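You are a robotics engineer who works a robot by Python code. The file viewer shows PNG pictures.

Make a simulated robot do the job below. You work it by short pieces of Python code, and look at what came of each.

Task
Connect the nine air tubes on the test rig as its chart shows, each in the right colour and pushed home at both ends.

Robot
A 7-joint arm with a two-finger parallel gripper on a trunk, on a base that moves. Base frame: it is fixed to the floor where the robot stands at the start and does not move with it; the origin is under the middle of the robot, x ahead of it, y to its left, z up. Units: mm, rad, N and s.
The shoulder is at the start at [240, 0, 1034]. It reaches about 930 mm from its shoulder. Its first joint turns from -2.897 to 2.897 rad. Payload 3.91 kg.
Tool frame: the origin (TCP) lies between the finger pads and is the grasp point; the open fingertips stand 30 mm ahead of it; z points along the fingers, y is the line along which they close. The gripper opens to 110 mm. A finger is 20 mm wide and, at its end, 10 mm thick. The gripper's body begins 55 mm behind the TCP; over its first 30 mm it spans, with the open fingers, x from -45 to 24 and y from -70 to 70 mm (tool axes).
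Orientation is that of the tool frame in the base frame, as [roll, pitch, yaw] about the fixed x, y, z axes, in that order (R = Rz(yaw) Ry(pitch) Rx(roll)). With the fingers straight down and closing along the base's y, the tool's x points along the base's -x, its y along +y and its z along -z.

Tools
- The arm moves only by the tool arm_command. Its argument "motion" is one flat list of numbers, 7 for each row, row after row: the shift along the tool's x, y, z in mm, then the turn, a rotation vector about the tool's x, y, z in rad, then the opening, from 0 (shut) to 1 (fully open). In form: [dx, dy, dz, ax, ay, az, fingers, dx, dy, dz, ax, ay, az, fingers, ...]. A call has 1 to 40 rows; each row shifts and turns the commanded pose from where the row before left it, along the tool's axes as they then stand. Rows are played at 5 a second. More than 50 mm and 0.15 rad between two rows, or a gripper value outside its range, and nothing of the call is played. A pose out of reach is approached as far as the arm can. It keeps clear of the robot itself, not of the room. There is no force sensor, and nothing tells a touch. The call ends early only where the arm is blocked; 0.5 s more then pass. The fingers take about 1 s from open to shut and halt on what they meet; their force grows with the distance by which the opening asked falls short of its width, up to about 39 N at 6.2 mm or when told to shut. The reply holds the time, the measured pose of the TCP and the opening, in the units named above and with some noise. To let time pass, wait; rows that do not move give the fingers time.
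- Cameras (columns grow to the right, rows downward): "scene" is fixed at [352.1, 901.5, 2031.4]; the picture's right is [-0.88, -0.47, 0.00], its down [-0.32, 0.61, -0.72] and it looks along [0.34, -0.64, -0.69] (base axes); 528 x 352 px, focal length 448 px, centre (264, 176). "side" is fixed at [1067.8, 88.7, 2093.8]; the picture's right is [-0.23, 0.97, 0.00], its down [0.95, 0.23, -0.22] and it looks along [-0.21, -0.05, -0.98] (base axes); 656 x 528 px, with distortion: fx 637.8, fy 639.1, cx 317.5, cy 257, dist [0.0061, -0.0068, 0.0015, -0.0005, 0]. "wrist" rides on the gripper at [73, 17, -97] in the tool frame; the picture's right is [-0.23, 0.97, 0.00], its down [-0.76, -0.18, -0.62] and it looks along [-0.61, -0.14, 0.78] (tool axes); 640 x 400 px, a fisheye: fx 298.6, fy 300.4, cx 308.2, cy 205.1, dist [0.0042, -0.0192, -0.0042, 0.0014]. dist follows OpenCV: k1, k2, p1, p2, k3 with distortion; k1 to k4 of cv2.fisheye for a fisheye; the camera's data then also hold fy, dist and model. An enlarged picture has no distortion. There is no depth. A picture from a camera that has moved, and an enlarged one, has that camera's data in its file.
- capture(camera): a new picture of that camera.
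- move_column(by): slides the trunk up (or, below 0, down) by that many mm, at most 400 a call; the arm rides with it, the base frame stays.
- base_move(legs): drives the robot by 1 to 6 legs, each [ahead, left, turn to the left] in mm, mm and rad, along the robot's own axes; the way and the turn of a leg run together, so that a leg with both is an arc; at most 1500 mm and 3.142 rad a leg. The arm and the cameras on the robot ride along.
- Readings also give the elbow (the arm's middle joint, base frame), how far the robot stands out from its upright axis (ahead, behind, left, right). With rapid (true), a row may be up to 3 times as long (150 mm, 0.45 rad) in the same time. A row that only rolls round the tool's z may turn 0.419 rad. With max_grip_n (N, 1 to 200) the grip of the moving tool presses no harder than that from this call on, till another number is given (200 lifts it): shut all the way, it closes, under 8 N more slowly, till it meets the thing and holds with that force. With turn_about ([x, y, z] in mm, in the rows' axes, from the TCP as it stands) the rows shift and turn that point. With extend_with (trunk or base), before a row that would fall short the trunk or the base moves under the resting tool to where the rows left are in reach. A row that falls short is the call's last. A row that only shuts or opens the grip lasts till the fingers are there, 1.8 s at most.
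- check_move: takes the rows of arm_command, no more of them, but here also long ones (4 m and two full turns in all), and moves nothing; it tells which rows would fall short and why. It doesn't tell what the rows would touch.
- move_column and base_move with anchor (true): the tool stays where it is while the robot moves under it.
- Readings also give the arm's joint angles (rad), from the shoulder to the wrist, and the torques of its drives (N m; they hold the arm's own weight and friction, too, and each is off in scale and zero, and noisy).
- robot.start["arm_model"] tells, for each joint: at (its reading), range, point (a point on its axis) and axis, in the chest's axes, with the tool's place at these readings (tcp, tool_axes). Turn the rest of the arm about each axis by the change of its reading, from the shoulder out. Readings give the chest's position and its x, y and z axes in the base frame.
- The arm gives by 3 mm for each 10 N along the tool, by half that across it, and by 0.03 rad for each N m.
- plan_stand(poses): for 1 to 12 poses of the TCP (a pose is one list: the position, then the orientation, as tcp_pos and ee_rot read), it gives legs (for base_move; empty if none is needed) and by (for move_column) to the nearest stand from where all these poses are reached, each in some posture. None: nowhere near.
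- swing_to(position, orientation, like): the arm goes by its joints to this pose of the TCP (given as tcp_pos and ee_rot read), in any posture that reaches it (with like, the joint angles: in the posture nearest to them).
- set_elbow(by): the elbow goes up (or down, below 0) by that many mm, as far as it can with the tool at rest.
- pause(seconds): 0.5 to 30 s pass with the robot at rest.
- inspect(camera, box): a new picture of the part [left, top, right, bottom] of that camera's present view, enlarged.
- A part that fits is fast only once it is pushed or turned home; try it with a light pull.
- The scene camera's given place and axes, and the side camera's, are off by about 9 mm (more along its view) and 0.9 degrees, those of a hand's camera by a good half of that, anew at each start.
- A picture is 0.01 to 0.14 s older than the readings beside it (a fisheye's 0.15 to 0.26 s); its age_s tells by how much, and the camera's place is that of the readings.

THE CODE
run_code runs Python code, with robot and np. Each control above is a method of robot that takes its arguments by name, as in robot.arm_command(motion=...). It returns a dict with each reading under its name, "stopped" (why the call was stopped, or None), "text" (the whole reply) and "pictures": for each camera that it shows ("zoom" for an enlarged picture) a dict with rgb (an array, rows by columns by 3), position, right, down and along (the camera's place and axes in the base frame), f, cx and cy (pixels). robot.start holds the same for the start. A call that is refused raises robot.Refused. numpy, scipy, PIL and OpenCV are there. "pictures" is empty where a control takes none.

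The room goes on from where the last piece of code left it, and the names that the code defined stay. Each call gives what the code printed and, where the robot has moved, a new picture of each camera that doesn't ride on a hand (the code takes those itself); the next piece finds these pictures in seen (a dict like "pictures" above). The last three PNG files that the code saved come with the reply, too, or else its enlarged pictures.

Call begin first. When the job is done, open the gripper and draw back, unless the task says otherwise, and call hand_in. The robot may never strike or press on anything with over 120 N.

Request:
begin()

```text
The code runs in /workdir/runs/start0.
t: 0.0
tcp_pos: [601.2, 396.6, 1000.6]
ee_rot: [3.141, 0.0, 3.141]
opening: 110.1
joint angles: [-1.613, 1.71, 1.272, 1.552, -1.71, -1.869, 0.019]
joint torques: [-0.74, 26.74, -11.82, -0.8, -0.03, 0.14, 0.28]
elbow: [257.9, 357.6, 1093.7]
trunk travel left (down, up): [-549.0, 133.0]
robot x, y, heading: [-2.6, 0.5, -0.001]
stands out: [646.0, 340.0, 468.0, 340.0]
chest position: [140.1, 0.5, 1034.5]
chest axes: [[1.0, 0.0, 0.0], [0.0, 1.0, 0.0], [0.0, 0.0, 1.0]]
at 0 s; pictures: scene, side
```

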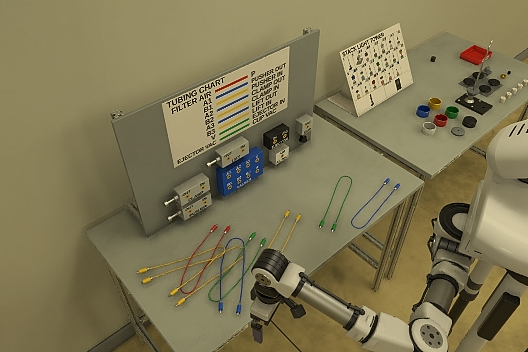

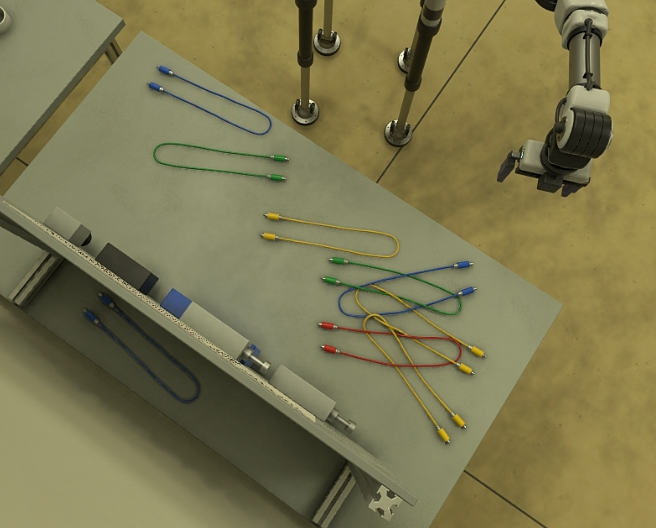

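```python
from PIL import Image
import json
def save(p,name):
    Image.fromarray(p['rgb'].astype(np.uint8)).save(name)
print(robot.start.keys())
for k,v in robot.start.items():
    if k not in('pictures','text'): print(k,v)
for k,p in robot.start['pictures'].items():
    print(k,{a:b for a,b in p.items() if a!='rgb'})
r=robot.inspect(camera='scene',box=[155,40,305,170]); save(r['pictures']['zoom'],'a.png')
r=robot.inspect(camera='scene',box=[155,130,275,230]); save(r['pictures']['zoom'],'b.png')
r=robot.inspect(camera='scene',box=[235,100,325,180]); save(r['pictures']['zoom'],'c.png')
print(r['text'])
print({a:b for a,b in r['pictures']['zoom'].items() if a!='rgb'}, r['pictures']['zoom']['rgb'].shape)
```

```text
dict_keys(['stopped', 'text', 't', 'tcp_pos', 'ee_rot', 'opening', 'joint angles', 'joint torques', 'elbow', 'trunk travel left (down, up)', 'robot x, y, heading', 'stands out', 'chest position', 'chest axes', 'pictures', 'arm_model'])
stopped None
t 0.0
tcp_pos [601.2, 396.6, 1000.6]
ee_rot [3.141, 0.0, 3.141]
opening 110.1
joint angles [-1.613, 1.71, 1.272, 1.552, -1.71, -1.869, 0.019]
joint torques [-0.74, 26.74, -11.82, -0.8, -0.03, 0.14, 0.28]
elbow [257.9, 357.6, 1093.7]
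trunk travel left (down, up) [-549.0, 133.0]
robot x, y, heading [-2.6, 0.5, -0.001]
stands out [646.0, 340.0, 468.0, 340.0]
chest position [140.1, 0.5, 1034.5]
chest axes [[1.0, 0.0, 0.0], [0.0, 1.0, 0.0], [0.0, 0.0, 1.0]]
arm_model {'at': [-1.61234, 1.71042, 1.27165, 1.55142, -1.71095, -1.86907, 0.01868], 'range': [[-2.86234, 2.86234], [-1.15192, 2.16421], [-2.56563, 2.56563], [0.03491, 2.56563], [-2.86234, 2.86234], [-2.00713, 2.00713], [-3.00197, 3.00197]], 'point': [[100.0, 0.0, 100.0], [100.0, 0.0, 0.0], [95.6, 106.9, 15.0], [118.9, 356.1, 60.4], [226.9, 393.1, 99.1], [460.8, 397.5, 171.1], [460.8, 397.5, 101.1]], 'axis': [[0.0, 0.0, -1.0], [0.9991, 0.0416, 0.0], [-0.0412, 0.9894, 0.1392], [0.2889, 0.1452, -0.9463], [0.9555, 0.018, 0.2945], [0.0188, -0.9998, -0.0001], [0.0005, 0.0001, -1.0]], 'slides': [False, False, False, False, False, False, False], 'tcp': [460.9, 397.5, -33.9], 'tool_axes': [[-1.0, -0.0001, -0.0005], [-0.0001, 1.0, 0.0001], [0.0005, 0.0001, -1.0]]}
scene {'position': array([ 352.1,  901.5, 2031.4]), 'right': array([-0.8834, -0.4686,  0.    ]), 'down': array([-0.3246,  0.6119, -0.7212]), 'along': array([ 0.338 , -0.6371, -0.6927]), 'f': 447.6, 'cx': 264.0, 'cy': 176.0, 'age_s': 0.064}
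wrist {'position': array([ 528.8,  415.3, 1099.8]), 'right': array([ 0.2271,  0.9739, -0.    ]), 'down': array([ 0.7612, -0.1775,  0.6238]), 'along': array([ 0.6075, -0.1417, -0.7815]), 'f': 298.6, 'cx': 308.2, 'cy': 205.1, 'fy': 300.4, 'dist': array([ 0.0042, -0.0192, -0.0042,  0.0014]), 'model': 'fisheye', 'age_s': 0.216}
side {'position': array([1067.8,   88.7, 2093.8]), 'right': array([-0.2348,  0.972 ,  0.    ]), 'down': array([ 0.9492,  0.2293, -0.2154]), 'along': array([-0.2094, -0.0506, -0.9765]), 'f': 637.8, 'cx': 317.5, 'cy': 257.0, 'fy': 639.1, 'dist': array([ 0.0061, -0.0068,  0.0015, -0.0005,  0.    ]), 'model': 'radial', 'age_s': 0.067}
4.40 times; it has an f, cx and cy of its own
{'position': array([ 352.1,  901.5, 2031.4]), 'right': array([-0.8834, -0.4686,  0.    ]), 'down': array([-0.3246,  0.6119, -0.7212]), 'along': array([ 0.338 , -0.6371, -0.6927]), 'f': 1969.3, 'cx': 193.6, 'cy': 334.4, 'age_s': 0.064} (352, 528, 3)
at 0 s; pictures: a.png, b.png, c.png
```

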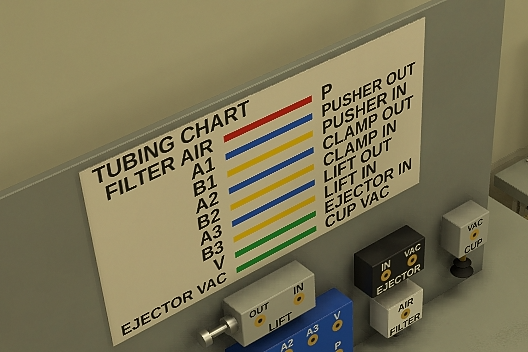

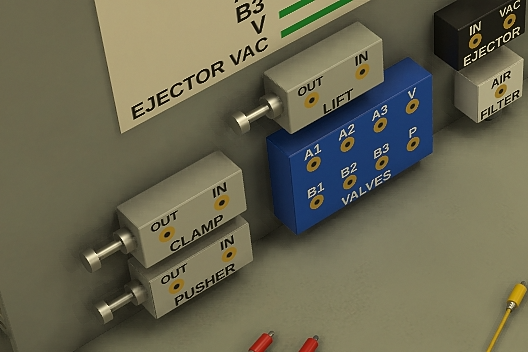

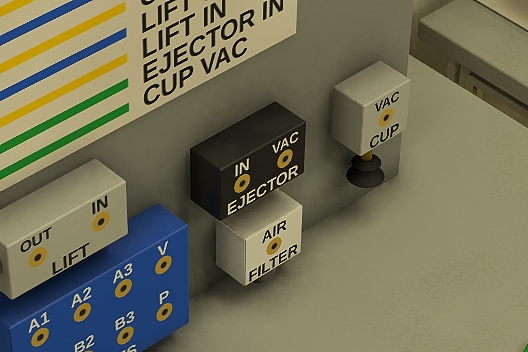

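```python
r=robot.inspect(camera='side',box=[0,220,330,485]); save(r['pictures']['zoom'],'a.png')
r=robot.inspect(camera='side',box=[300,240,520,460]); save(r['pictures']['zoom'],'b.png')
r=robot.inspect(camera='scene',box=[70,90,340,350]); save(r['pictures']['zoom'],'c.png')
```

```text
at 0 s; pictures: a.png, b.png, c.png
```

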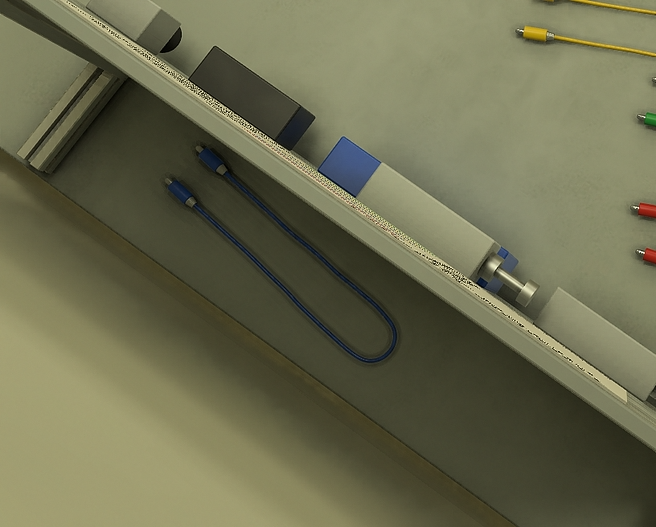

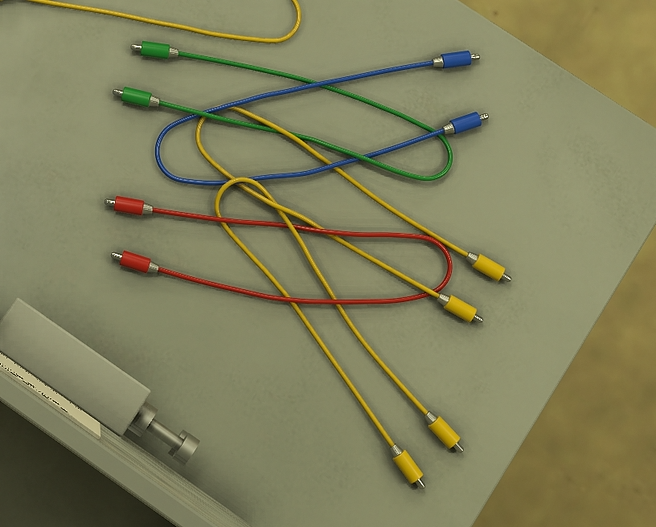

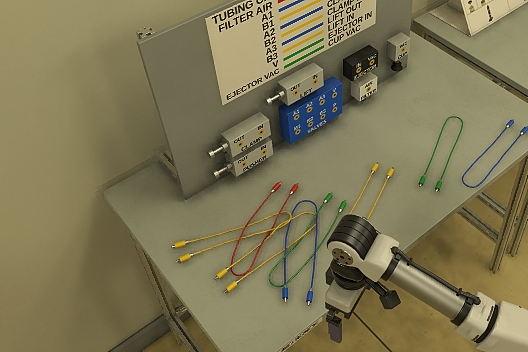

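```python
import cv2
from scipy.spatial.transform import Rotation as Rot
np.set_printoptions(precision=1,suppress=True,linewidth=160)
def camR(p): return np.array([p['right'],p['down'],p['along']]).T
def ray(p,u,v):
    K=np.array([[p['f'],0,p['cx']],[0,p.get('fy',p['f']),p['cy']],[0,0,1.]])
    pt=np.array([[[u,v]]],float)
    if p.get('model')=='fisheye':
        x,y=cv2.fisheye.undistortPoints(pt,K,np.array(p['dist']))[0,0]
    elif p.get('model')=='radial':
        x,y=cv2.undistortPoints(pt,K,np.array(p['dist']))[0,0]
    else:
        x,y=(u-p['cx'])/p['f'],(v-p['cy'])/p.get('fy',p['f'])
    d=camR(p)@np.array([x,y,1.]); return np.array(p['position'],float),d/np.linalg.norm(d)
def proj(p,X):
    X=np.atleast_2d(np.array(X,float))
    c=(X-p['position'])@camR(p)
    K=np.array([[p['f'],0,p['cx']],[0,p.get('fy',p['f']),p['cy']],[0,0,1.]])
    if p.get('model')=='fisheye':
        r=np.hypot(c[:,0],c[:,1]); th=np.arctan2(r,c[:,2]); k=p['dist']
        td=th*(1+k[0]*th**2+k[1]*th**4+k[2]*th**6+k[3]*th**8)
        s=td/np.maximum(r,1e-9)
        o=np.c_[K[0,0]*c[:,0]*s+K[0,2],K[1,1]*c[:,1]*s+K[1,2]]
    else:
        d=np.array(p['dist']) if p.get('model')=='radial' else np.zeros(5)
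        o=cv2.projectPoints(c,np.zeros(3),np.zeros(3),K,d)[0][:,0]
    return o[0] if len(o)==1 else o
def tri(rs):
    A=np.zeros((3,3));b=np.zeros(3)
    for o,d in rs:
        M=np.eye(3)-np.outer(d,d);A+=M;b+=M@o
    X=np.linalg.solve(A,b)
    return X,[round(float(np.linalg.norm(np.cross(X-o,d))),1) for o,d in rs]
def onz(p,u,v,z):
    o,d=ray(p,u,v); return o+d*(z-o[2])/d[2]
S=robot.start['pictures']['scene'];D=robot.start['pictures']['side']
for n,a,b in [('blueR1',(398,186),(163,70)),('blueR2',(387,181),(156,87)),('green1',(333,227),(279,158)),('green2',(321,224),(277,178)),('y1',(299,217),(273,216)),('y2',(287,214),(269,236)),('red',(214,229),(327,349)),('yel',(143,270),(444,436)),('tcorner',(424,181),(142,31)),('panelTL',(112,122),(415,503))]:
    print(n,tri([ray(S,*a),ray(D,*b)]))
save(robot.start['pictures']['wrist'],'a.png')
```

```text
blueR1 (array([ 466. , -405. ,  818.1]), [0.7, 0.7])
blueR2 (array([ 510.5, -406.3,  823.2]), [0.8, 0.8])
green1 (array([ 607.8, -104.6,  817. ]), [4.1, 4.1])
green2 (array([651. , -98.3, 815.4]), [3.5, 3.5])
y1 (array([733. , -86.4, 819.6]), [1.7, 1.7])
y2 (array([777. , -83. , 816.6]), [3.4, 3.4])
red (array([975.1,  89.2, 804.8]), [6.7, 6.7])
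yel (array([1083. ,  346.9,  811.9]), [4.8, 4.8])
tcorner (array([ 385.2, -477.9,  818.2]), [1.5, 1.5])
panelTL (array([1162.2,  232.7, 1301. ]), [7.0, 7.0])
at 0 s; pictures: a.png
```

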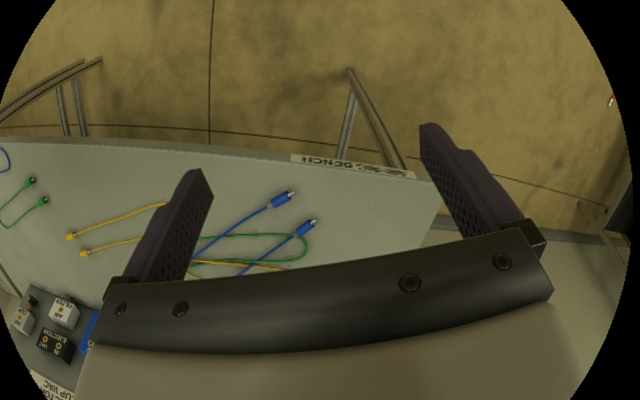

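```python
for n,uv in [('c1',(142,31)),('c2',(562,306)),('edge',(430,525)),('back',(0,293)),('back2',(250,475)),('blueback1',(104,299)),('blueback2',(90,316)),('loop',(193,400)),('other table',(125,22))]:
    print(n,onz(D,*uv,810))
for n,uv in [('c1',(424,181)),('cback',(85,231)),('cback2',(314,107)),('panelBL',(148,236)),('other',(426,178)),('o2',(313,103))]:
    print(n,onz(S,*uv,810))
print(tri([ray(S,318,29),ray(D,2,197)]))
print(tri([ray(S,112,122),ray(D,415,503)]))
r=robot.inspect(camera='side',box=[0,0,656,528]); 
r=robot.inspect(camera='side',box=[250,360,500,528]); save(r['pictures']['zoom'],'a.png')
r=robot.inspect(camera='side',box=[0,150,200,330]); save(r['pictures']['zoom'],'b.png')
r=robot.inspect(camera='scene',box=[290,0,528,200]); save(r['pictures']['zoom'],'c.png')
```

```text
c1 [ 382.3 -480.4  810. ]
c2 [774.5 527.5 810. ]
edge [1243.7  349.3  810. ]
back [1016.2 -587.5  810. ]
back2 [1237.1   -3.3  810. ]
blueback1 [ 978.7 -378.5  810. ]
blueback2 [1018.2 -395.4  810. ]
loop [1128.4 -147.9  810. ]
other table [ 369.8 -523.9  810. ]
c1 [ 384.5 -489.   810. ]
cback [1370.4  316.   810. ]
cback2 [ 959.9 -744.7  810. ]
panelBL [1162.   230.5  810. ]
other [ 381.6 -509.5  810. ]
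o2 [ 977.  -772.5  810. ]
(array([ 883.3, -381.9, 1343.4]), [49.4, 49.4])
(array([1162.2,  232.7, 1301. ]), [7.0, 7.0])
at 0 s; pictures: a.png, b.png, c.png
```

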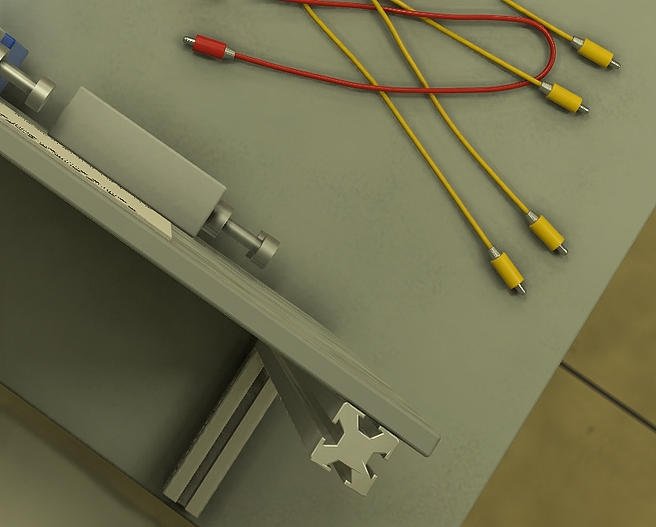

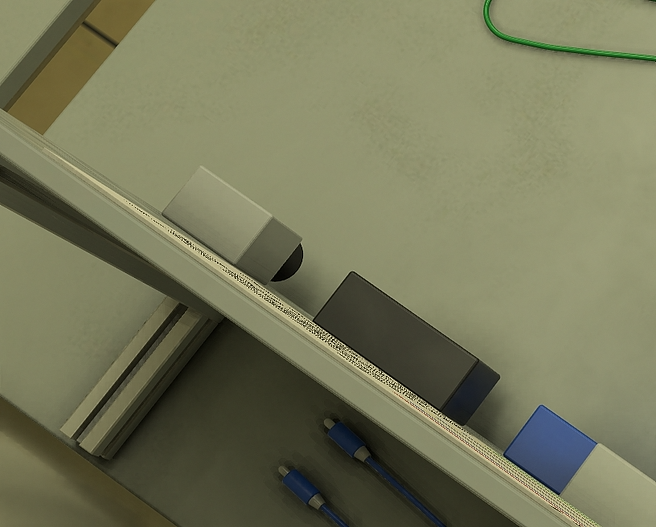

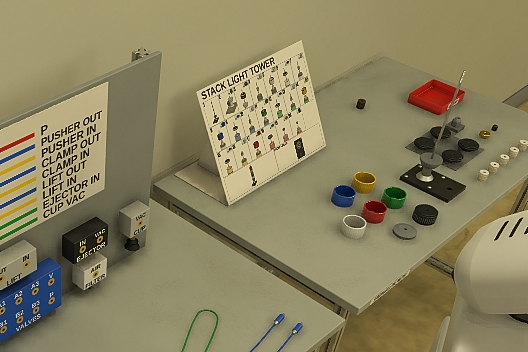

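```python
r=robot.inspect(camera='scene',box=[40,200,220,352]); Z1=r['pictures']['zoom']; save(Z1,'a.png')
r=robot.inspect(camera='side',box=[380,380,656,528]); Z2=r['pictures']['zoom'];save(Z2,'b.png')
r=robot.inspect(camera='side',box=[0,270,330,528]); Z3=r['pictures']['zoom'];
im=Z3['rgb'].astype(float); im=np.clip(255*(im/255)**0.6,0,255); Image.fromarray(im.astype(np.uint8)).save('c.png')
```

```text
at 0 s; pictures: a.png, b.png, c.png
```

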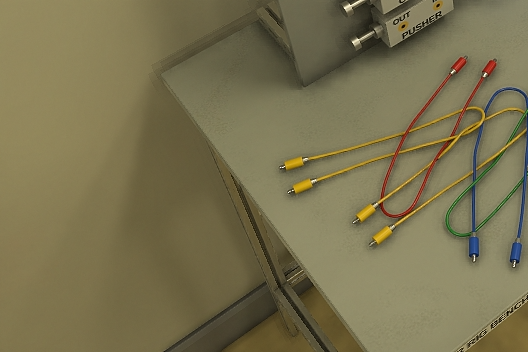

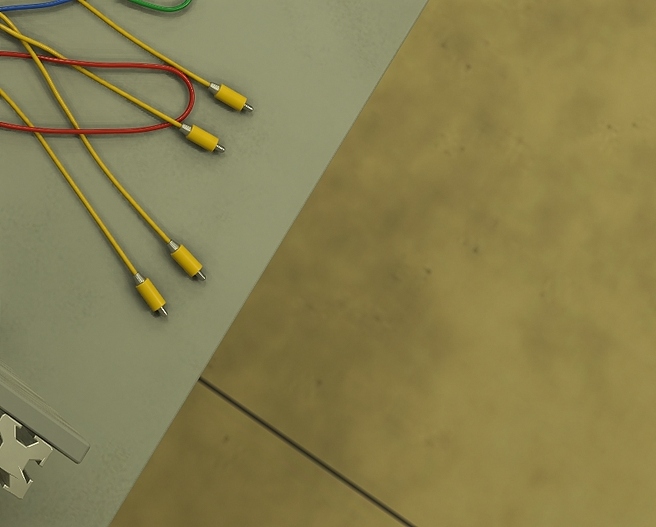

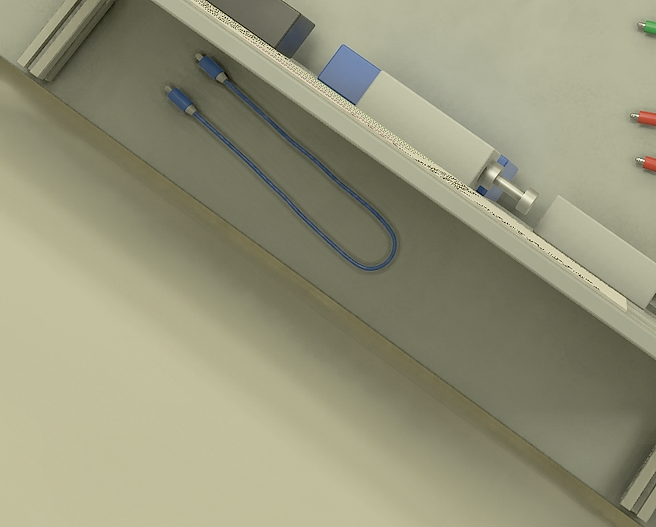

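```python
O0=np.array([383,-484,0.]); yaw0=-0.369
def T0(X):
    d=np.array(X)-O0; c,s=np.cos(yaw0),np.sin(yaw0)
    return np.array([c*d[0]+s*d[1],-s*d[0]+c*d[1],d[2]])
for uv in [(215,352),(278,312)]: print('base',T0(onz(Z1,*uv,0)))
for uv in [(170,348),(265,287)]: print('basetop',T0(onz(Z1,*uv,100)))
print('corner',T0(onz(Z1,161,74,810)),T0(onz(Z1,303,86,810)))
for uv in [(0,58),(300,277),(620,512)]: print('edge',T0(onz(Z3,*uv,810)))
for uv in [(0,72),(300,295),(600,520)]: print('floor',T0(onz(Z3,*uv,0)))
for uv in [(210,68),(180,99),(385,262),(22,70),(45,82),(622,508)]: print('tube',T0(onz(Z3,*uv,815)))
```

```text
base [ 649.6 1214.6    0. ]
base [ 642.2 1076.8    0. ]
basetop [ 655.2 1279.3  100. ]
basetop [ 648.6 1080.2  100. ]
corner [ 627.1 1102.8  810. ] [467.1 953.  810. ]
edge [631.6 135.  810. ]
edge [629.2 521.2 810. ]
edge [627.8 904.2 810. ]
floor [ 775.3 -257.2    0. ]
floor [775.7 374.5   0. ]
floor [778.4 963.    0. ]
tube [517.1 319.7 815. ]
tube [559.1 314.6 815. ]
tube [569.5 582.1 815. ]
tube [627.5 164.  815. ]
tube [623.5 191.2 815. ]
tube [623.1 903.2 815. ]
at 0 s; pictures: none, as the robot has not moved
```

```python
r=robot.inspect(camera='side',box=[480,60,656,210]); save(r['pictures']['zoom'],'a.png')
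r=robot.inspect(camera='scene',box=[230,240,390,352]); save(r['pictures']['zoom'],'b.png')
r=robot.inspect(camera='scene',box=[290,110,528,352]); save(r['pictures']['zoom'],'c.png')
```

```text
at 0 s; pictures: a.png, b.png, c.png
```

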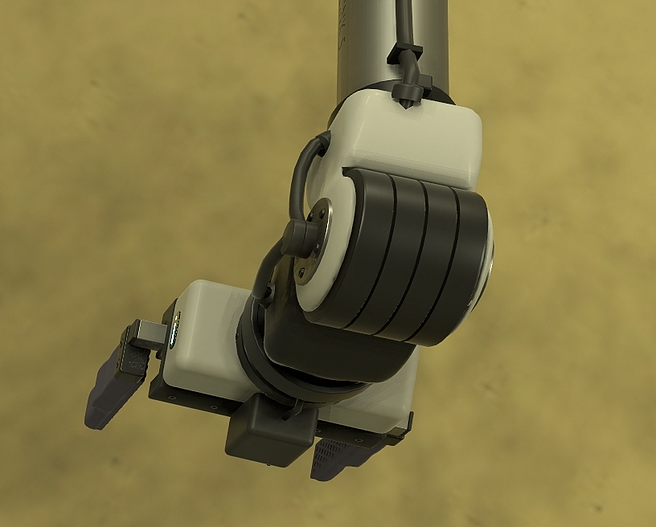

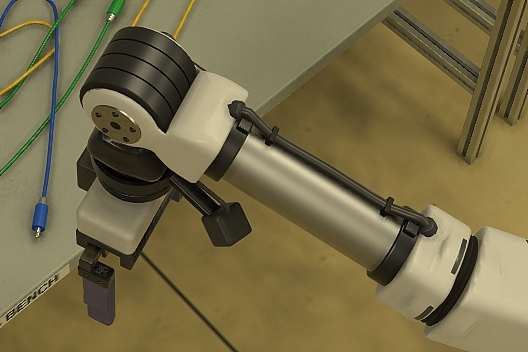

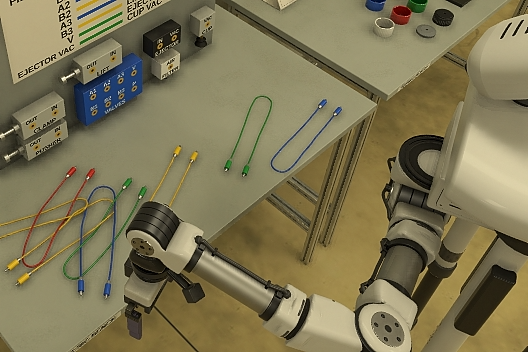

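```python
def Rz(a): return Rot.from_euler('z',a).as_matrix()
RT=Rz(yaw0)
def W(p): return O0+RT@np.array(p,float)
def Tt(X): return (np.array(X,float)-O0)@RT
def toolR(yaw,tilt,roll=0):
    # yaw in table frame (deg), tilt from straight down (deg), roll about tool z (deg)
    t=np.radians(tilt); R=np.array([[-np.cos(t),0,-np.sin(t)],[0,1,0],[np.sin(t),0,-np.cos(t)]]).T
    return RT@Rz(np.radians(yaw))@R@Rz(np.radians(roll))
st={}
def upd(r):
    if 'tcp_pos' in r:
        st['r']=r; st['p']=np.array(r['tcp_pos'],float); st['R']=Rot.from_euler('xyz',r['ee_rot']).as_matrix()
    if r.get('stopped'): print('STOPPED',r['stopped'])
    return r
def show():
    r=st['r']; R=RT.T@st['R']
    b=r['robot x, y, heading']
    print('t',r['t'],'tcpT',Tt(st['p']),'z',np.round(R[:,2],3).tolist(),'y',np.round(R[:,1],3).tolist(),'open',r['opening'])
    print('   q',r['joint angles'],'elbowT',Tt(r['elbow']),'baseT',Tt([b[0],b[1],0])[:2],round(np.degrees(b[2]-yaw0),1),'trunk',r['trunk travel left (down, up)'])
upd(robot.start)
tgt=W([-480,520,0])
r=upd(robot.base_move(legs=[[tgt[0]+2.6,tgt[1]-0.5,0],[0,0,yaw0]]))
print(r['text']); show()
```

```text
t: 3.2
tcp_pos: [828.2, 328.4, 1000.8]
ee_rot: [3.141, 0.0, 2.776]
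opening: 110.1
joint angles: [-1.613, 1.71, 1.272, 1.552, -1.71, -1.869, 0.019]
joint torques: [-0.74, 25.98, -12.12, -1.04, -0.1, 0.19, 0.32]
elbow: [497.7, 407.1, 1093.3]
trunk travel left (down, up): [-549.0, 133.0]
robot x, y, heading: [124.7, 172.1, -0.371]
stands out: [646.0, 340.0, 468.0, 340.0]
chest position: [256.5, 123.0, 1034.1]
chest axes: [[0.9335, -0.3587, 0.0], [0.3587, 0.9335, -0.0001], [0.0, 0.0001, 1.0]]
t 3.2 tcpT [ 122.2  918.3 1000.8] z [-0.0, 0.001, -1.0] y [-0.003, 1.0, 0.001] open 110.1
   q [-1.613, 1.71, 1.272, 1.552, -1.71, -1.869, 0.019] elbowT [-214.4  872.5 1093.3] baseT [-477.6  518.8] -0.1 trunk [-549.0, 133.0]
at 3 s; pictures: scene, side
```

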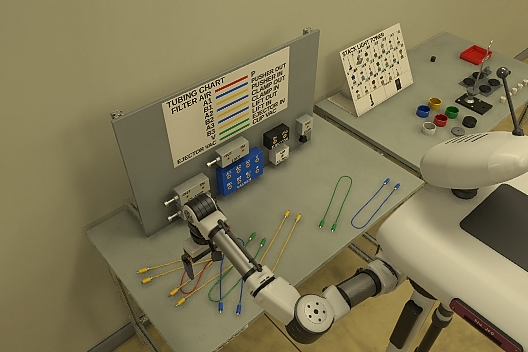

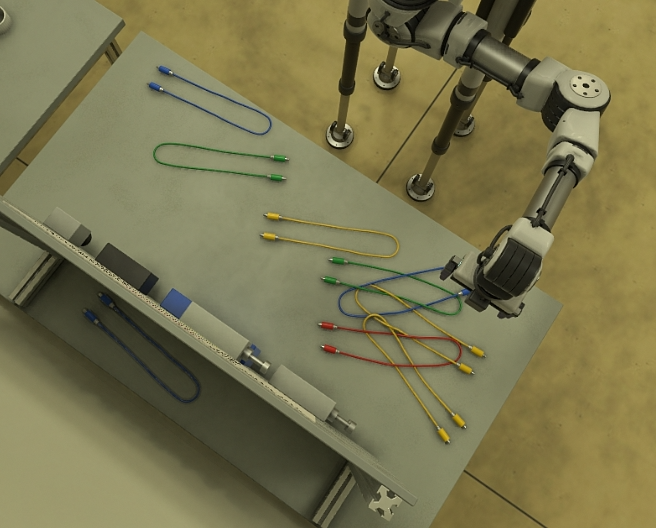

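```python
np.set_printoptions(precision=2,suppress=True,linewidth=160)
cmd={'p':st['p'].copy(),'R':st['R'].copy(),'g':1.0}
def sync():
    cmd['p']=st['p'].copy(); cmd['R']=st['R'].copy()
def mkrows(wps,step=40,astep=0.13,p=None,R=None,g=None):
    p=cmd['p'].copy() if p is None else p; R=cmd['R'].copy() if R is None else R; g=cmd['g'] if g is None else g
    rows=[]
    for wp in wps:
        P,Rg=wp[0],wp[1]
        P=p if P is None else W(P); Rg=R if Rg is None else Rg
        if len(wp)>2 and wp[2] is not None: g=wp[2]
        s=wp[3] if len(wp)>3 else step
        rv=Rot.from_matrix(R.T@Rg).as_rotvec()
        n=int(max(1,np.ceil(np.linalg.norm(P-p)/s),np.ceil(np.linalg.norm(rv)/astep)))
        dp=(P-p)/n; dR=Rot.from_rotvec(rv/n).as_matrix()
        for i in range(n):
            rows.append(list(R.T@dp)+list(rv/n)+[g]); p=p+dp; R=R@dR
    return rows,p,R,g
def play(rows,**kw):
    for i in range(0,len(rows),40):
        r=upd(robot.arm_command(motion=[float(x) for row in rows[i:i+40] for x in row],**kw))
        if r.get('stopped'): print(r['text']); return False
    return True
def path(wps,step=40,astep=0.13,**kw):
    rows,p,R,g=mkrows(wps,step,astep)
    ok=play(rows,**kw)
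    cmd['g']=g
    if ok:
        cmd['p']=p;cmd['R']=R
        e=np.linalg.norm(st['p']-p); ea=np.linalg.norm(Rot.from_matrix(R.T@st['R']).as_rotvec())
        if e>4 or ea>0.03: print('pose error',(st['p']-p)@RT,round(ea,3))
    else: sync()
    return ok
def go(P=None,R=None,g=None,step=40,astep=0.13,**kw): return path([(P,R,g)],step,astep,**kw)
def check(wps):
    rows,_,_,_=mkrows(wps,step=3000,astep=1.5)
    return robot.check_move(motion=[float(x) for row in rows for x in row])['text']
def cap(cam='wrist'):
    r=robot.capture(camera=cam); return r['pictures'][cam]
def zoom(box,cam='wrist'):
    return robot.inspect(camera=cam,box=[int(b) for b in box])['pictures']['zoom']
r=upd(robot.move_column(by=100)); sync(); show()
print(check([([250,500,1000],toolR(0,45))]))
go([250,500,1000],toolR(0,45)); show()
print(st['r']['pictures'].keys())
p=cap(); save(p,'a.png')
```

```text
t 5.1 tcpT [ 123.41  918.54 1099.4 ] z [-0.0, 0.001, -1.0] y [-0.003, 1.0, 0.001] open 110.1
   q [-1.613, 1.71, 1.271, 1.55, -1.71, -1.871, 0.019] elbowT [-218.78  876.81 1196.1 ] baseT [-477.56  518.77] -0.1 trunk [-649.0, 33.0]
every row is in reach
t 8.0 tcpT [250.65 499.1  999.6 ] z [0.705, 0.004, -0.71] y [-0.005, 1.0, 0.0] open 110.1
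   q [-1.108, 1.562, 1.477, 2.344, -0.887, -1.393, -1.281] elbowT [ -45.31  826.38 1119.4 ] baseT [-477.65  518.74] -0.1 trunk [-649.0, 33.0]
dict_keys([])
at 8 s; pictures: scene, side, a.png
```

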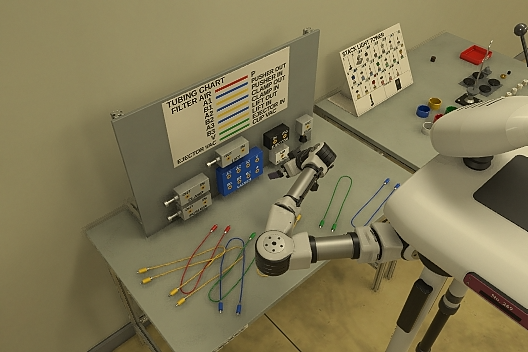

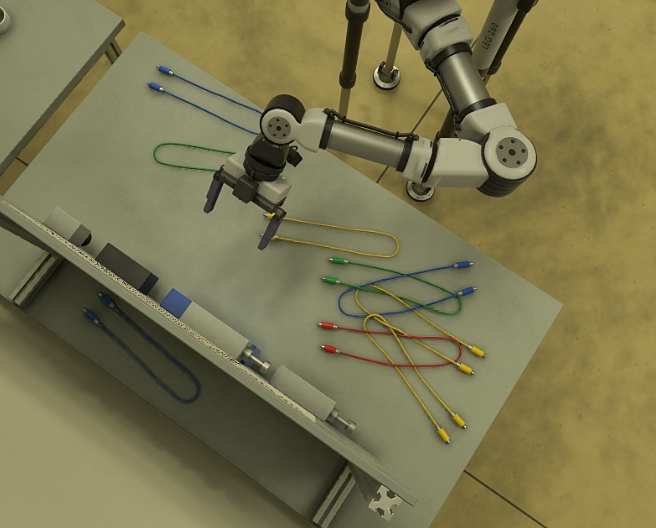

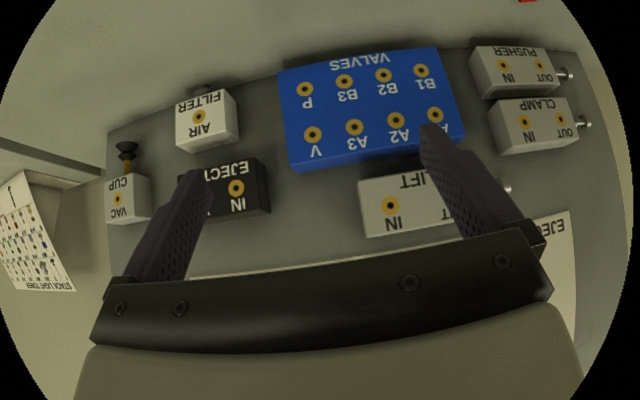

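```python
def ond(p,u,v,dd):
    o,d=ray(p,u,v); o=Tt(o); d=d@RT; return o+d*(dd-o[0])/d[0]
p0=p
pix={'P':(304,89),'B3':(344,81),'B2':(383,75),'B1':(421,71),'V':(312,134),'A3':(354,127),'A2':(396,120),'A1':(435,115),'AIR':(199,117),'EIN':(236,188),'CUP':(118,199),'LIN':(390,205),'PIN':(503,65),'POUT':(540,66),'CIN':(525,122),'COUT':(560,119)}
sp={'P':(155+413/4.4*0+0,0)}
Sz=robot.inspect(camera='scene',box=[155,130,275,230])['pictures']['zoom']
for n,uv in {'P':(413,144),'B1':(317,202),'A1':(313,164),'V':(412,106),'LIN':(362,72),'PIN':(229,254),'COUT':(167,235),'AIR':(501,91)}.items():
    X,e=tri([ray(Sz,*uv),ray(p0,*pix[n])]); print(n,Tt(X),e)
views=[]
def grab():
    r=robot.capture(camera='wrist'); p=r['pictures']['wrist']; return p
r=robot.capture(camera='wrist'); print(r.keys(), r['text'])
print({a:b for a,b in r['pictures']['wrist'].items() if a!='rgb'})
z=zoom([280,40,460,160]); print({a:b for a,b in z.items() if a!='rgb'},z['rgb'].shape); save(z,'a.png')
print((np.array(p0['position'])-st['p'])@st['R'], st['R'].T@camR(p0))
```

```text
P [427.16 488.45 858.59] [5.5, 5.5]
B1 [421.74 621.94 863.24] [4.3, 4.3]
A1 [424.38 622.23 916.32] [4.4, 4.4]
V [430.37 487.55 911.68] [5.4, 5.4]
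LIN [428.07 553.48 999.31] [4.1, 4.1]
PIN [421.35 733.46 863.28] [4.1, 4.1]
COUT [422.12 797.63 936.71] [2.7, 2.7]
AIR [440.81 349.12 848.01] [5.2, 5.2]
dict_keys(['stopped', 'text', 'taken', 'pictures']) taken
{'position': array([ 691.3,  -48.2, 1020.3]), 'right': array([0.5 , 0.85, 0.16]), 'down': array([ 0.03, -0.2 ,  0.98]), 'along': array([ 0.87, -0.48, -0.13]), 'f': 298.6, 'cx': 308.2, 'cy': 205.1, 'fy': 300.4, 'dist': array([ 0.  , -0.02, -0.  ,  0.  ]), 'model': 'fisheye', 'age_s': 0.233}
{'position': array([ 691.3,  -48.2, 1020.3]), 'right': array([0.5 , 0.85, 0.16]), 'down': array([ 0.03, -0.2 ,  0.98]), 'along': array([ 0.87, -0.48, -0.13]), 'f': 864.0, 'cx': 91.3, 'cy': 682.1, 'age_s': 0.233} (640, 640, 3)
[ 70.7   19.15 -99.39] [[-0.23 -0.76 -0.61]
 [ 0.97 -0.18 -0.14]
 [ 0.   -0.62  0.78]]
at 8 s; pictures: a.png
```

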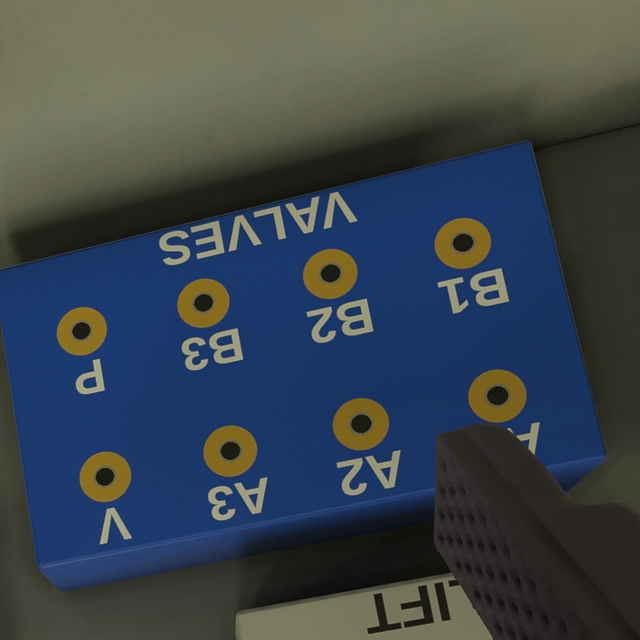

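```python
views=[]
def view(tag=''):
    robot.pause(seconds=0.5) if False else None
    p=cap(); p['tcp']=st['p'].copy(); p['Rt']=st['R'].copy(); p['cp']=cmd['p'].copy(); p['cR']=cmd['R'].copy(); p['q']=np.array(st['r']['joint angles']); p['tag']=tag
    return p
poses=[([300,550,990],(0,45,0)),([330,560,940],(0,45,0)),([310,470,960],(15,45,0)),([300,360,990],(0,45,0)),([300,280,1000],(-10,40,0)),([320,330,940],(0,50,15)),([280,450,1040],(0,30,0)),([300,640,1040],(-15,40,-15)),([310,740,990],(0,45,0)),([330,760,940],(10,45,0)),([280,680,960],(0,55,20)),([250,560,1000],(0,45,0))]
for P,o in poses:
    ok=go(P,toolR(*o))
    upd(robot.pause(seconds=0.5))
    v=view(); views.append(v)
    print(P,o,(v['tcp']-v['cp'])@RT,np.degrees(Rot.from_matrix(v['cR'].T@v['Rt']).as_rotvec()),(v['position']-v['tcp'])@v['Rt'],st['r']['joint angles'],st['r']['trunk travel left (down, up)'])
def montage(ims,cols,name,scale=1.0):
    ims=[cv2.resize(np.ascontiguousarray(i).astype(np.uint8),None,fx=scale,fy=scale,interpolation=cv2.INTER_AREA if scale<1 else cv2.INTER_CUBIC) for i in ims]
    h=max(i.shape[0] for i in ims);w=max(i.shape[1] for i in ims);rows=(len(ims)+cols-1)//cols
    M=np.zeros((rows*h,cols*w,3),np.uint8)
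    for k,i in enumerate(ims): M[(k//cols)*h:(k//cols)*h+i.shape[0],(k%cols)*w:(k%cols)*w+i.shape[1]]=i
    Image.fromarray(M).save(name)
montage([v['rgb'] for v in views],3,'a.png',0.7)
```

```text
[300, 550, 990] (0, 45, 0) [1.09 0.56 1.2 ] [-0.02  0.25 -0.06] [ 72.31  15.94 -99.29] [-1.164, 1.539, 1.515, 2.183, -0.892, -1.243, -1.117] [-641.0, 42.0]
[330, 560, 940] (0, 45, 0) [ 0.69 -0.03  0.6 ] [-0.02  0.25 -0.06] [ 71.42  17.63 -98.68] [-1.136, 1.463, 1.625, 2.077, -0.775, -1.148, -1.093] [-646.0, 36.0]
[310, 470, 960] (15, 45, 0) [ 0.16 -1.39  0.7 ] [ 0.11 -0.09  0.02] [ 69.56  18.61 -98.29] [-0.841, 1.464, 1.576, 2.107, -0.693, -1.573, -1.501] [-646.0, 36.0]
[300, 360, 990] (0, 45, 0) [-1.47 -1.06  0.6 ] [-0.04  0.02  0.11] [ 73.37  17.26 -97.01] [-0.648, 1.485, 1.525, 2.089, -0.742, -1.536, -1.415] [-652.0, 31.0]
[300, 280, 1000] (-10, 40, 0) [-2.34 -0.31  1.6 ] [ 0.01 -0.05  0.4 ] [ 70.12  17.67 -96.86] [-0.476, 1.504, 1.471, 1.955, -0.876, -1.491, -1.281] [-652.0, 31.0]
[320, 330, 940] (0, 50, 15) [-0.22  0.06  2.  ] [ 0.05 -0.13  0.03] [ 71.67  17.45 -98.19] [-0.562, 1.515, 1.679, 2.012, -0.595, -1.435, -1.292] [-642.0, 41.0]
[280, 450, 1040] (0, 30, 0) [-0.21  0.11  1.2 ] [-0.25  0.03 -0.07] [ 71.19  16.55 -98.12] [-0.852, 1.557, 1.344, 2.073, -1.18, -1.585, -1.175] [-654.0, 29.0]
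[300, 640, 1040] (-15, 40, -15) [-0.46  0.23  1.4 ] [-0.22  0.05 -0.27] [ 71.55  16.24 -98.3 ] [-1.312, 1.363, 1.267, 2.023, -1.241, -1.288, -0.658] [-654.0, 29.0]
[310, 740, 990] (0, 45, 0) [-1.58  0.38  0.6 ] [-0.02  0.02  0.19] [ 71.72  16.76 -98.04] [-1.461, 1.283, 1.386, 1.972, -1.019, -1.14, -0.48] [-654.0, 29.0]
[330, 760, 940] (10, 45, 0) [-1.04 -0.1   2.  ] [-0.02 -0.03  0.13] [ 70.36  16.47 -96.72] [-1.415, 1.22, 1.454, 1.897, -0.813, -1.138, -0.651] [-654.0, 29.0]
[280, 680, 960] (0, 55, 20) [-0.3  -0.37  0.7 ] [ 0.05 -0.12 -0.22] [ 71.05  17.44 -98.26] [-1.557, 1.239, 1.587, 2.206, -0.682, -0.986, -0.412] [-654.0, 29.0]
[250, 560, 1000] (0, 45, 0) [ 0.75 -0.71 -0.2 ] [0.03 0.02 0.06] [  71.84   18.24 -100.19] [-1.255, 1.229, 1.398, 2.347, -0.78, -1.48, -0.942] [-654.0, 29.0]
at 27 s; pictures: scene, side, a.png
```

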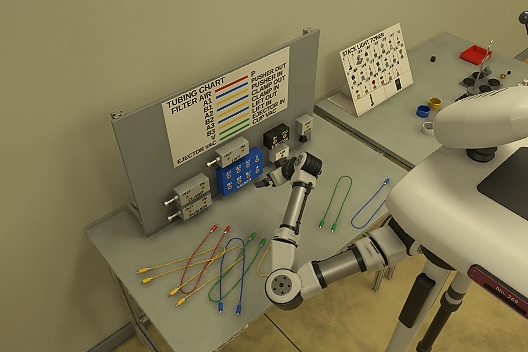

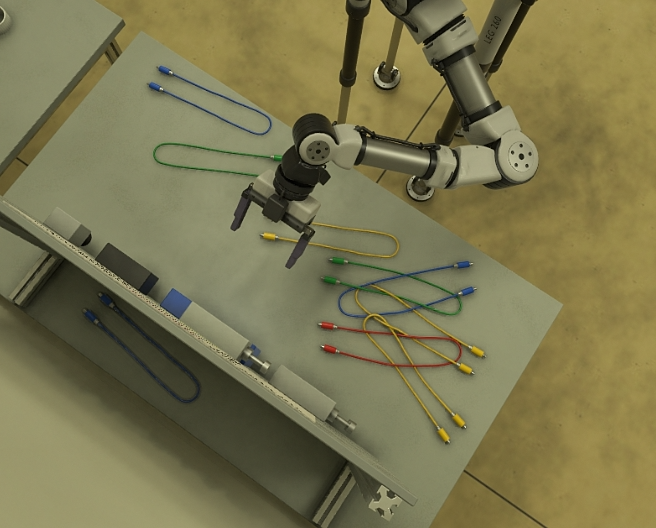

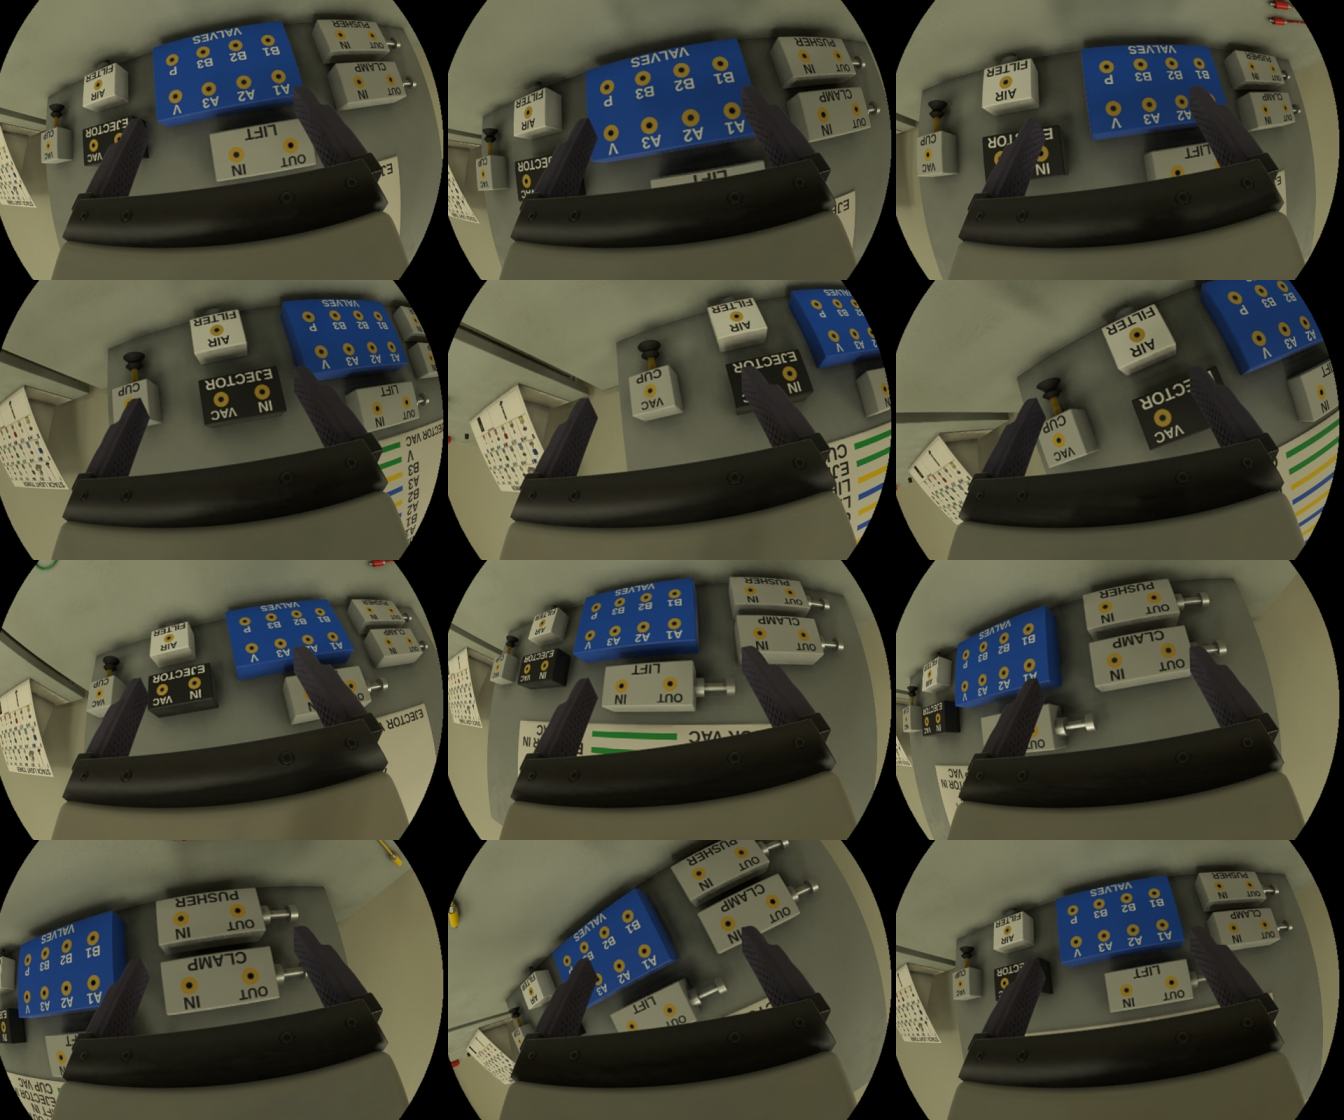

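```python
from scipy.optimize import least_squares
ports={n:ond(p0,*uv,424) for n,uv in pix.items()}
ports['LOUT']=ports['LIN']+[0,65,0]; ports['EVAC']=ports['EIN']+[0,-45,0]
def rectify(p,cT,e1,e2,half=20,res=0.25):
    n=int(half/res); a=np.arange(-n,n+1)*res
    A,B=np.meshgrid(a,a); X=np.array(cT)+A[...,None]*np.array(e1)+B[...,None]*np.array(e2)
    uv=proj(p,O0+X.reshape(-1,3)@RT.T).reshape(len(a),len(a),2).astype(np.float32)
    return cv2.remap(p['rgb'].astype(np.uint8),uv[...,0],uv[...,1],cv2.INTER_CUBIC)
def findport(p,cT,half=26,res=0.25):
    im=rectify(p,cT,[0,-1,0],[0,0,-1],half,res).astype(np.float32)
    br=(im[...,0]-im[...,2])/(im.sum(2)+40)
    br=np.clip((br-0.12)/0.15,0,1).astype(np.float32)
    n=int(11/res); a=np.arange(-n,n+1)*res; rr=np.hypot(*np.meshgrid(a,a))
    t=((rr<9)&(rr>4)).astype(np.float32); t=cv2.GaussianBlur(t,(0,0),2)
    m=cv2.matchTemplate(br,t,cv2.TM_CCOEFF_NORMED)
    _,mx,_,(x,y)=cv2.minMaxLoc(m)
    if not(0<x<m.shape[1]-1 and 0<y<m.shape[0]-1): return None,0
    dx=(m[y,x-1]-m[y,x+1])/(2*(m[y,x-1]-2*m[y,x]+m[y,x+1])); dy=(m[y-1,x]-m[y+1,x])/(2*(m[y-1,x]-2*m[y,x]+m[y+1,x]))
    c=(m.shape[0]-1)/2
    X=np.array(cT)+np.array([0,-(x+dx-c)*res,-(y+dy-c)*res])
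    return X,mx
names=list(ports)
def detect(views,thr=0.88):
    obs=[]
    for i,v in enumerate(views):
        for j,n in enumerate(names):
            uv=proj(v,W(ports[n]))
            if not(10<uv[0]<630 and 10<uv[1]<300): continue
            o,d=ray(v,*uv)
            if (d@RT)[0]<0.55: continue
            X,s=findport(v,ports[n])
            if s>thr: obs.append((i,j,proj(v,W(X)),s))
    return obs
obs=detect(views,0.85); print(len(obs),np.bincount([o[1] for o in obs]),np.bincount([o[0] for o in obs]))
print(np.percentile([o[3] for o in obs],[5,25,50,75]))
tc0=np.mean([(v['position']-v['tcp'])@v['Rt'] for v in views],0); Rc0=Rot.from_matrix([v['Rt'].T@camR(v) for v in views]).mean().as_matrix()
print(tc0,Rc0)
for v in views: print((v['position']-v['cp']-v['cR']@tc0)@RT,np.degrees(Rot.from_matrix((v['cR']@Rc0).T@camR(v)).as_rotvec()))
```

```text
48 [1 1 1 1 3 2 2 1 4 1 2 6 4 3 7 4 4 1] [ 5 10  4  2  2  4  0  4  4  4  6  3]
[0.88 0.89 0.92 0.94]
[ 71.35  17.19 -98.16] [[-0.23 -0.76 -0.61]
 [ 0.97 -0.18 -0.14]
 [-0.   -0.62  0.78]]
[-0.32 -0.81  1.84] [ 0.23  0.16 -0.13]
[0.34 0.3  1.44] [ 0.33  0.09 -0.04]
[0.86 0.48 1.84] [-0.07 -0.01 -0.07]
[-2.06 -0.93 -1.56] [0.08 0.05 0.1 ]
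[-0.35  0.34  1.36] [-0.02 -0.16  0.36]
[-0.38  0.56  1.59] [-0.16 -0.02  0.04]
[-0.08 -1.04  1.36] [ 0.03  0.01 -0.02]
[-0.87 -1.38  1.76] [ 0.07  0.2  -0.09]
[-1.72  0.15  0.34] [-0.03 -0.09  0.25]
[ 0.77 -0.39  1.64] [-0.04 -0.17  0.11]
[-0.22 -0.32  0.7 ] [-0.07  0.07 -0.1 ]
[-1.    0.47  0.94] [-0.04 -0.05 -0.04]
at 27 s; pictures: none, as the robot has not moved
```

```python
def findport(p,cT,half=26,res=0.25):
    im=rectify(p,cT,[0,-1,0],[0,0,-1],half,res).astype(np.float32)
    br=(im[...,0]-im[...,2]).astype(np.float32)
    n=int(10.5/res); a=np.arange(-n,n+1)*res; rr=np.hypot(*np.meshgrid(a,a))
    t=((rr<9)&(rr>3.6)).astype(np.float32); t=cv2.GaussianBlur(t,(0,0),3)
    m=cv2.matchTemplate(br,t,cv2.TM_CCOEFF_NORMED)
    _,mx,_,(x,y)=cv2.minMaxLoc(m)
    if not(0<x<m.shape[1]-1 and 0<y<m.shape[0]-1): return None,0
    c=(m.shape[0]-1)/2
    # refine on the dark hole in the red channel
    n2=int(6.5/res); a=np.arange(-n2,n2+1)*res; rr=np.hypot(*np.meshgrid(a,a))
    t2=cv2.GaussianBlur((rr>3.2).astype(np.float32),(0,0),3)
    X0,Y0=x+n,y+n; k=8
    sub=im[Y0-n2-k:Y0+n2+k+1,X0-n2-k:X0+n2+k+1,0].copy()
    m=cv2.matchTemplate(sub,t2,cv2.TM_CCOEFF_NORMED); _,mx2,_,(x2,y2)=cv2.minMaxLoc(m)
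    if not(0<x2<2*k and 0<y2<2*k): return None,0
    dx=(m[y2,x2-1]-m[y2,x2+1])/(2*(m[y2,x2-1]-2*m[y2,x2]+m[y2,x2+1])); dy=(m[y2-1,x2]-m[y2+1,x2])/(2*(m[y2-1,x2]-2*m[y2,x2]+m[y2+1,x2]))
    X=np.array(cT)+np.array([0,-(x+x2-k+dx-c)*res,-(y+y2-k+dy-c)*res])
    return X,min(mx,mx2)
obs=detect(views,0.75); print(len(obs),np.bincount([o[1] for o in obs]),np.bincount([o[0] for o in obs]))
def mkcam(v,P,R,tc,Rc):
    q=dict(v); q['position']=P+R@tc; M=R@Rc; q['right'],q['down'],q['along']=M.T; return q
def meanpose(v):
    Pc=v['position']-camR(v)@Rc0.T@tc0; Rc_=camR(v)@Rc0.T
    return (v['tcp']+Pc)/2, Rot.from_matrix([v['Rt'],Rc_]).mean().as_matrix()
def bundle(views,obs):
    nv=len(views); npz=len(names)
    mp=[meanpose(v) for v in views]
    def unpack(x):
        tc=tc0+x[:3]; Rc=Rc0@Rot.from_rotvec(x[3:6]).as_matrix(); Pp=x[6:6+3*npz].reshape(-1,3); dv=x[6+3*npz:].reshape(-1,6); return tc,Rc,Pp,dv
    def f(x):
        tc,Rc,Pp,dv=unpack(x); res=[]
        for i,v in enumerate(views):
            o=[k for k in obs if k[0]==i]
            if not o: continue
            c=mkcam(v,mp[i][0]+dv[i,:3],mp[i][1]@Rot.from_rotvec(dv[i,3:]).as_matrix(),tc,Rc)
            uv=np.atleast_2d(proj(c,[W(Pp[k[1]]) for k in o])); res+=list(((uv-np.array([k[2] for k in o]))/0.25).ravel())
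        res+=list((dv[:,:3]/0.7).ravel())+list((dv[:,3:]/0.002).ravel())+list(x[:3]/5)+list(x[3:6]/0.01)
        return np.array(res)
    x0=np.r_[np.zeros(6),np.array([ports[n] for n in names]).ravel(),np.zeros(6*nv)]
    s=least_squares(f,x0,loss='soft_l1',x_scale='jac')
    cov=np.linalg.pinv(s.jac.T@s.jac); print('sd',np.sqrt(np.diag(cov))[:9])
    print('rms px',np.sqrt(np.mean(s.fun[:2*len(obs)]**2))*0.25)
    return unpack(s.x)
tc,Rc,Pp,dv=bundle(views,obs)
print(tc,np.degrees(Rot.from_matrix(Rc0.T@Rc).as_rotvec()))
for n,X in zip(names,Pp): print(n,X)
print(np.c_[dv[:,:3],np.degrees(dv[:,3:])])
```

```text
161 [12 12 11 10 11 11 11  9  9  4  6  7  9  7 10  9  6  7] [17 14 12 14  9  9 16 16 12 12 13 17]
sd [1.41 1.51 1.97 0.   0.   0.   1.61 1.55 1.77]
rms px 0.032439688683491105
[ 71.44  15.8  -98.06] [-0.1   0.21 -0.48]
P [421.19 489.92 856.19]
B3 [421.14 533.88 856.22]
B2 [421.01 577.86 856.22]
B1 [420.87 621.9  856.28]
V [420.96 489.87 911.2 ]
A3 [420.89 533.84 911.23]
A2 [420.69 577.85 911.27]
A1 [420.6  621.85 911.32]
AIR [421.5  360.96 856.05]
EIN [421.   400.92 951.11]
CUP [421.73 225.83 930.83]
LIN [420.39 553.77 996.22]
PIN [420.5  733.99 856.4 ]
POUT [420.31 798.04 856.46]
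CIN [420.13 733.95 931.45]
COUT [419.98 798.03 931.53]
LOUT [420.05 617.8  996.34]
EVAC [421.14 350.93 951.01]
[[ 0.27 -0.11 -0.   -0.    0.    0.01]
 [-0.29 -0.24  0.04  0.01  0.   -0.03]
 [-0.15  0.06 -0.13 -0.04  0.03 -0.02]
 [ 0.25 -0.49  0.66 -0.02 -0.06  0.08]
 [-0.15  0.07 -0.46 -0.03  0.04 -0.02]
 [ 0.15  0.15 -0.45 -0.02  0.02 -0.02]
 [-0.26  0.38 -0.15  0.    0.04 -0.01]
 [ 0.7   0.06  0.19  0.06 -0.02  0.07]
 [ 0.21 -0.21  0.46  0.01 -0.04 -0.  ]
 [-0.46  0.07 -0.54  0.06  0.03  0.  ]
 [-0.1  -0.1  -0.09 -0.01 -0.02 -0.02]
 [-0.04  0.32  0.63  0.   -0.02 -0.02]]
at 27 s; pictures: none, as the robot has not moved
```

```python
for n,X in zip(names,Pp): ports[n]=X.copy()
def cal(v):
    P,R=meanpose(v); return mkcam(v,P,R,tc,Rc)
D1=cap('side')
for uv in [(273,216),(269,236),(398,243),(327,325),(327,349),(339,260),(330,281)]: print(Tt(onz(D1,*uv,813)))
tv=[]
for P,o in [([200,500,900],(-20,5,0)),([200,520,880],(-50,20,0)),([170,480,880],(0,20,0))]:
    go(P,toolR(*o)); upd(robot.pause(seconds=0.5)); tv.append(view())
show()
montage([v['rgb'] for v in tv],2,'a.png',1)
```

```text
[180.93 494.09 813.  ]
[220.58 512.28 813.  ]
[ 80.82 740.06 813.  ]
[303.75 715.37 813.  ]
[343.04 742.41 813.  ]
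[179.93 660.07 813.  ]
[226.5  669.62 813.  ]
t 33.6 tcpT [169.79 477.8  882.  ] z [0.345, -0.001, -0.939] y [-0.002, 1.0, -0.001] open 110.1
   q [-1.094, 1.108, 1.587, 2.344, -0.888, -1.737, -1.122] elbowT [-57.47 788.23 976.6 ] baseT [-477.65  518.74] -0.1 trunk [-654.0, 29.0]
at 34 s; pictures: scene, side, a.png
```

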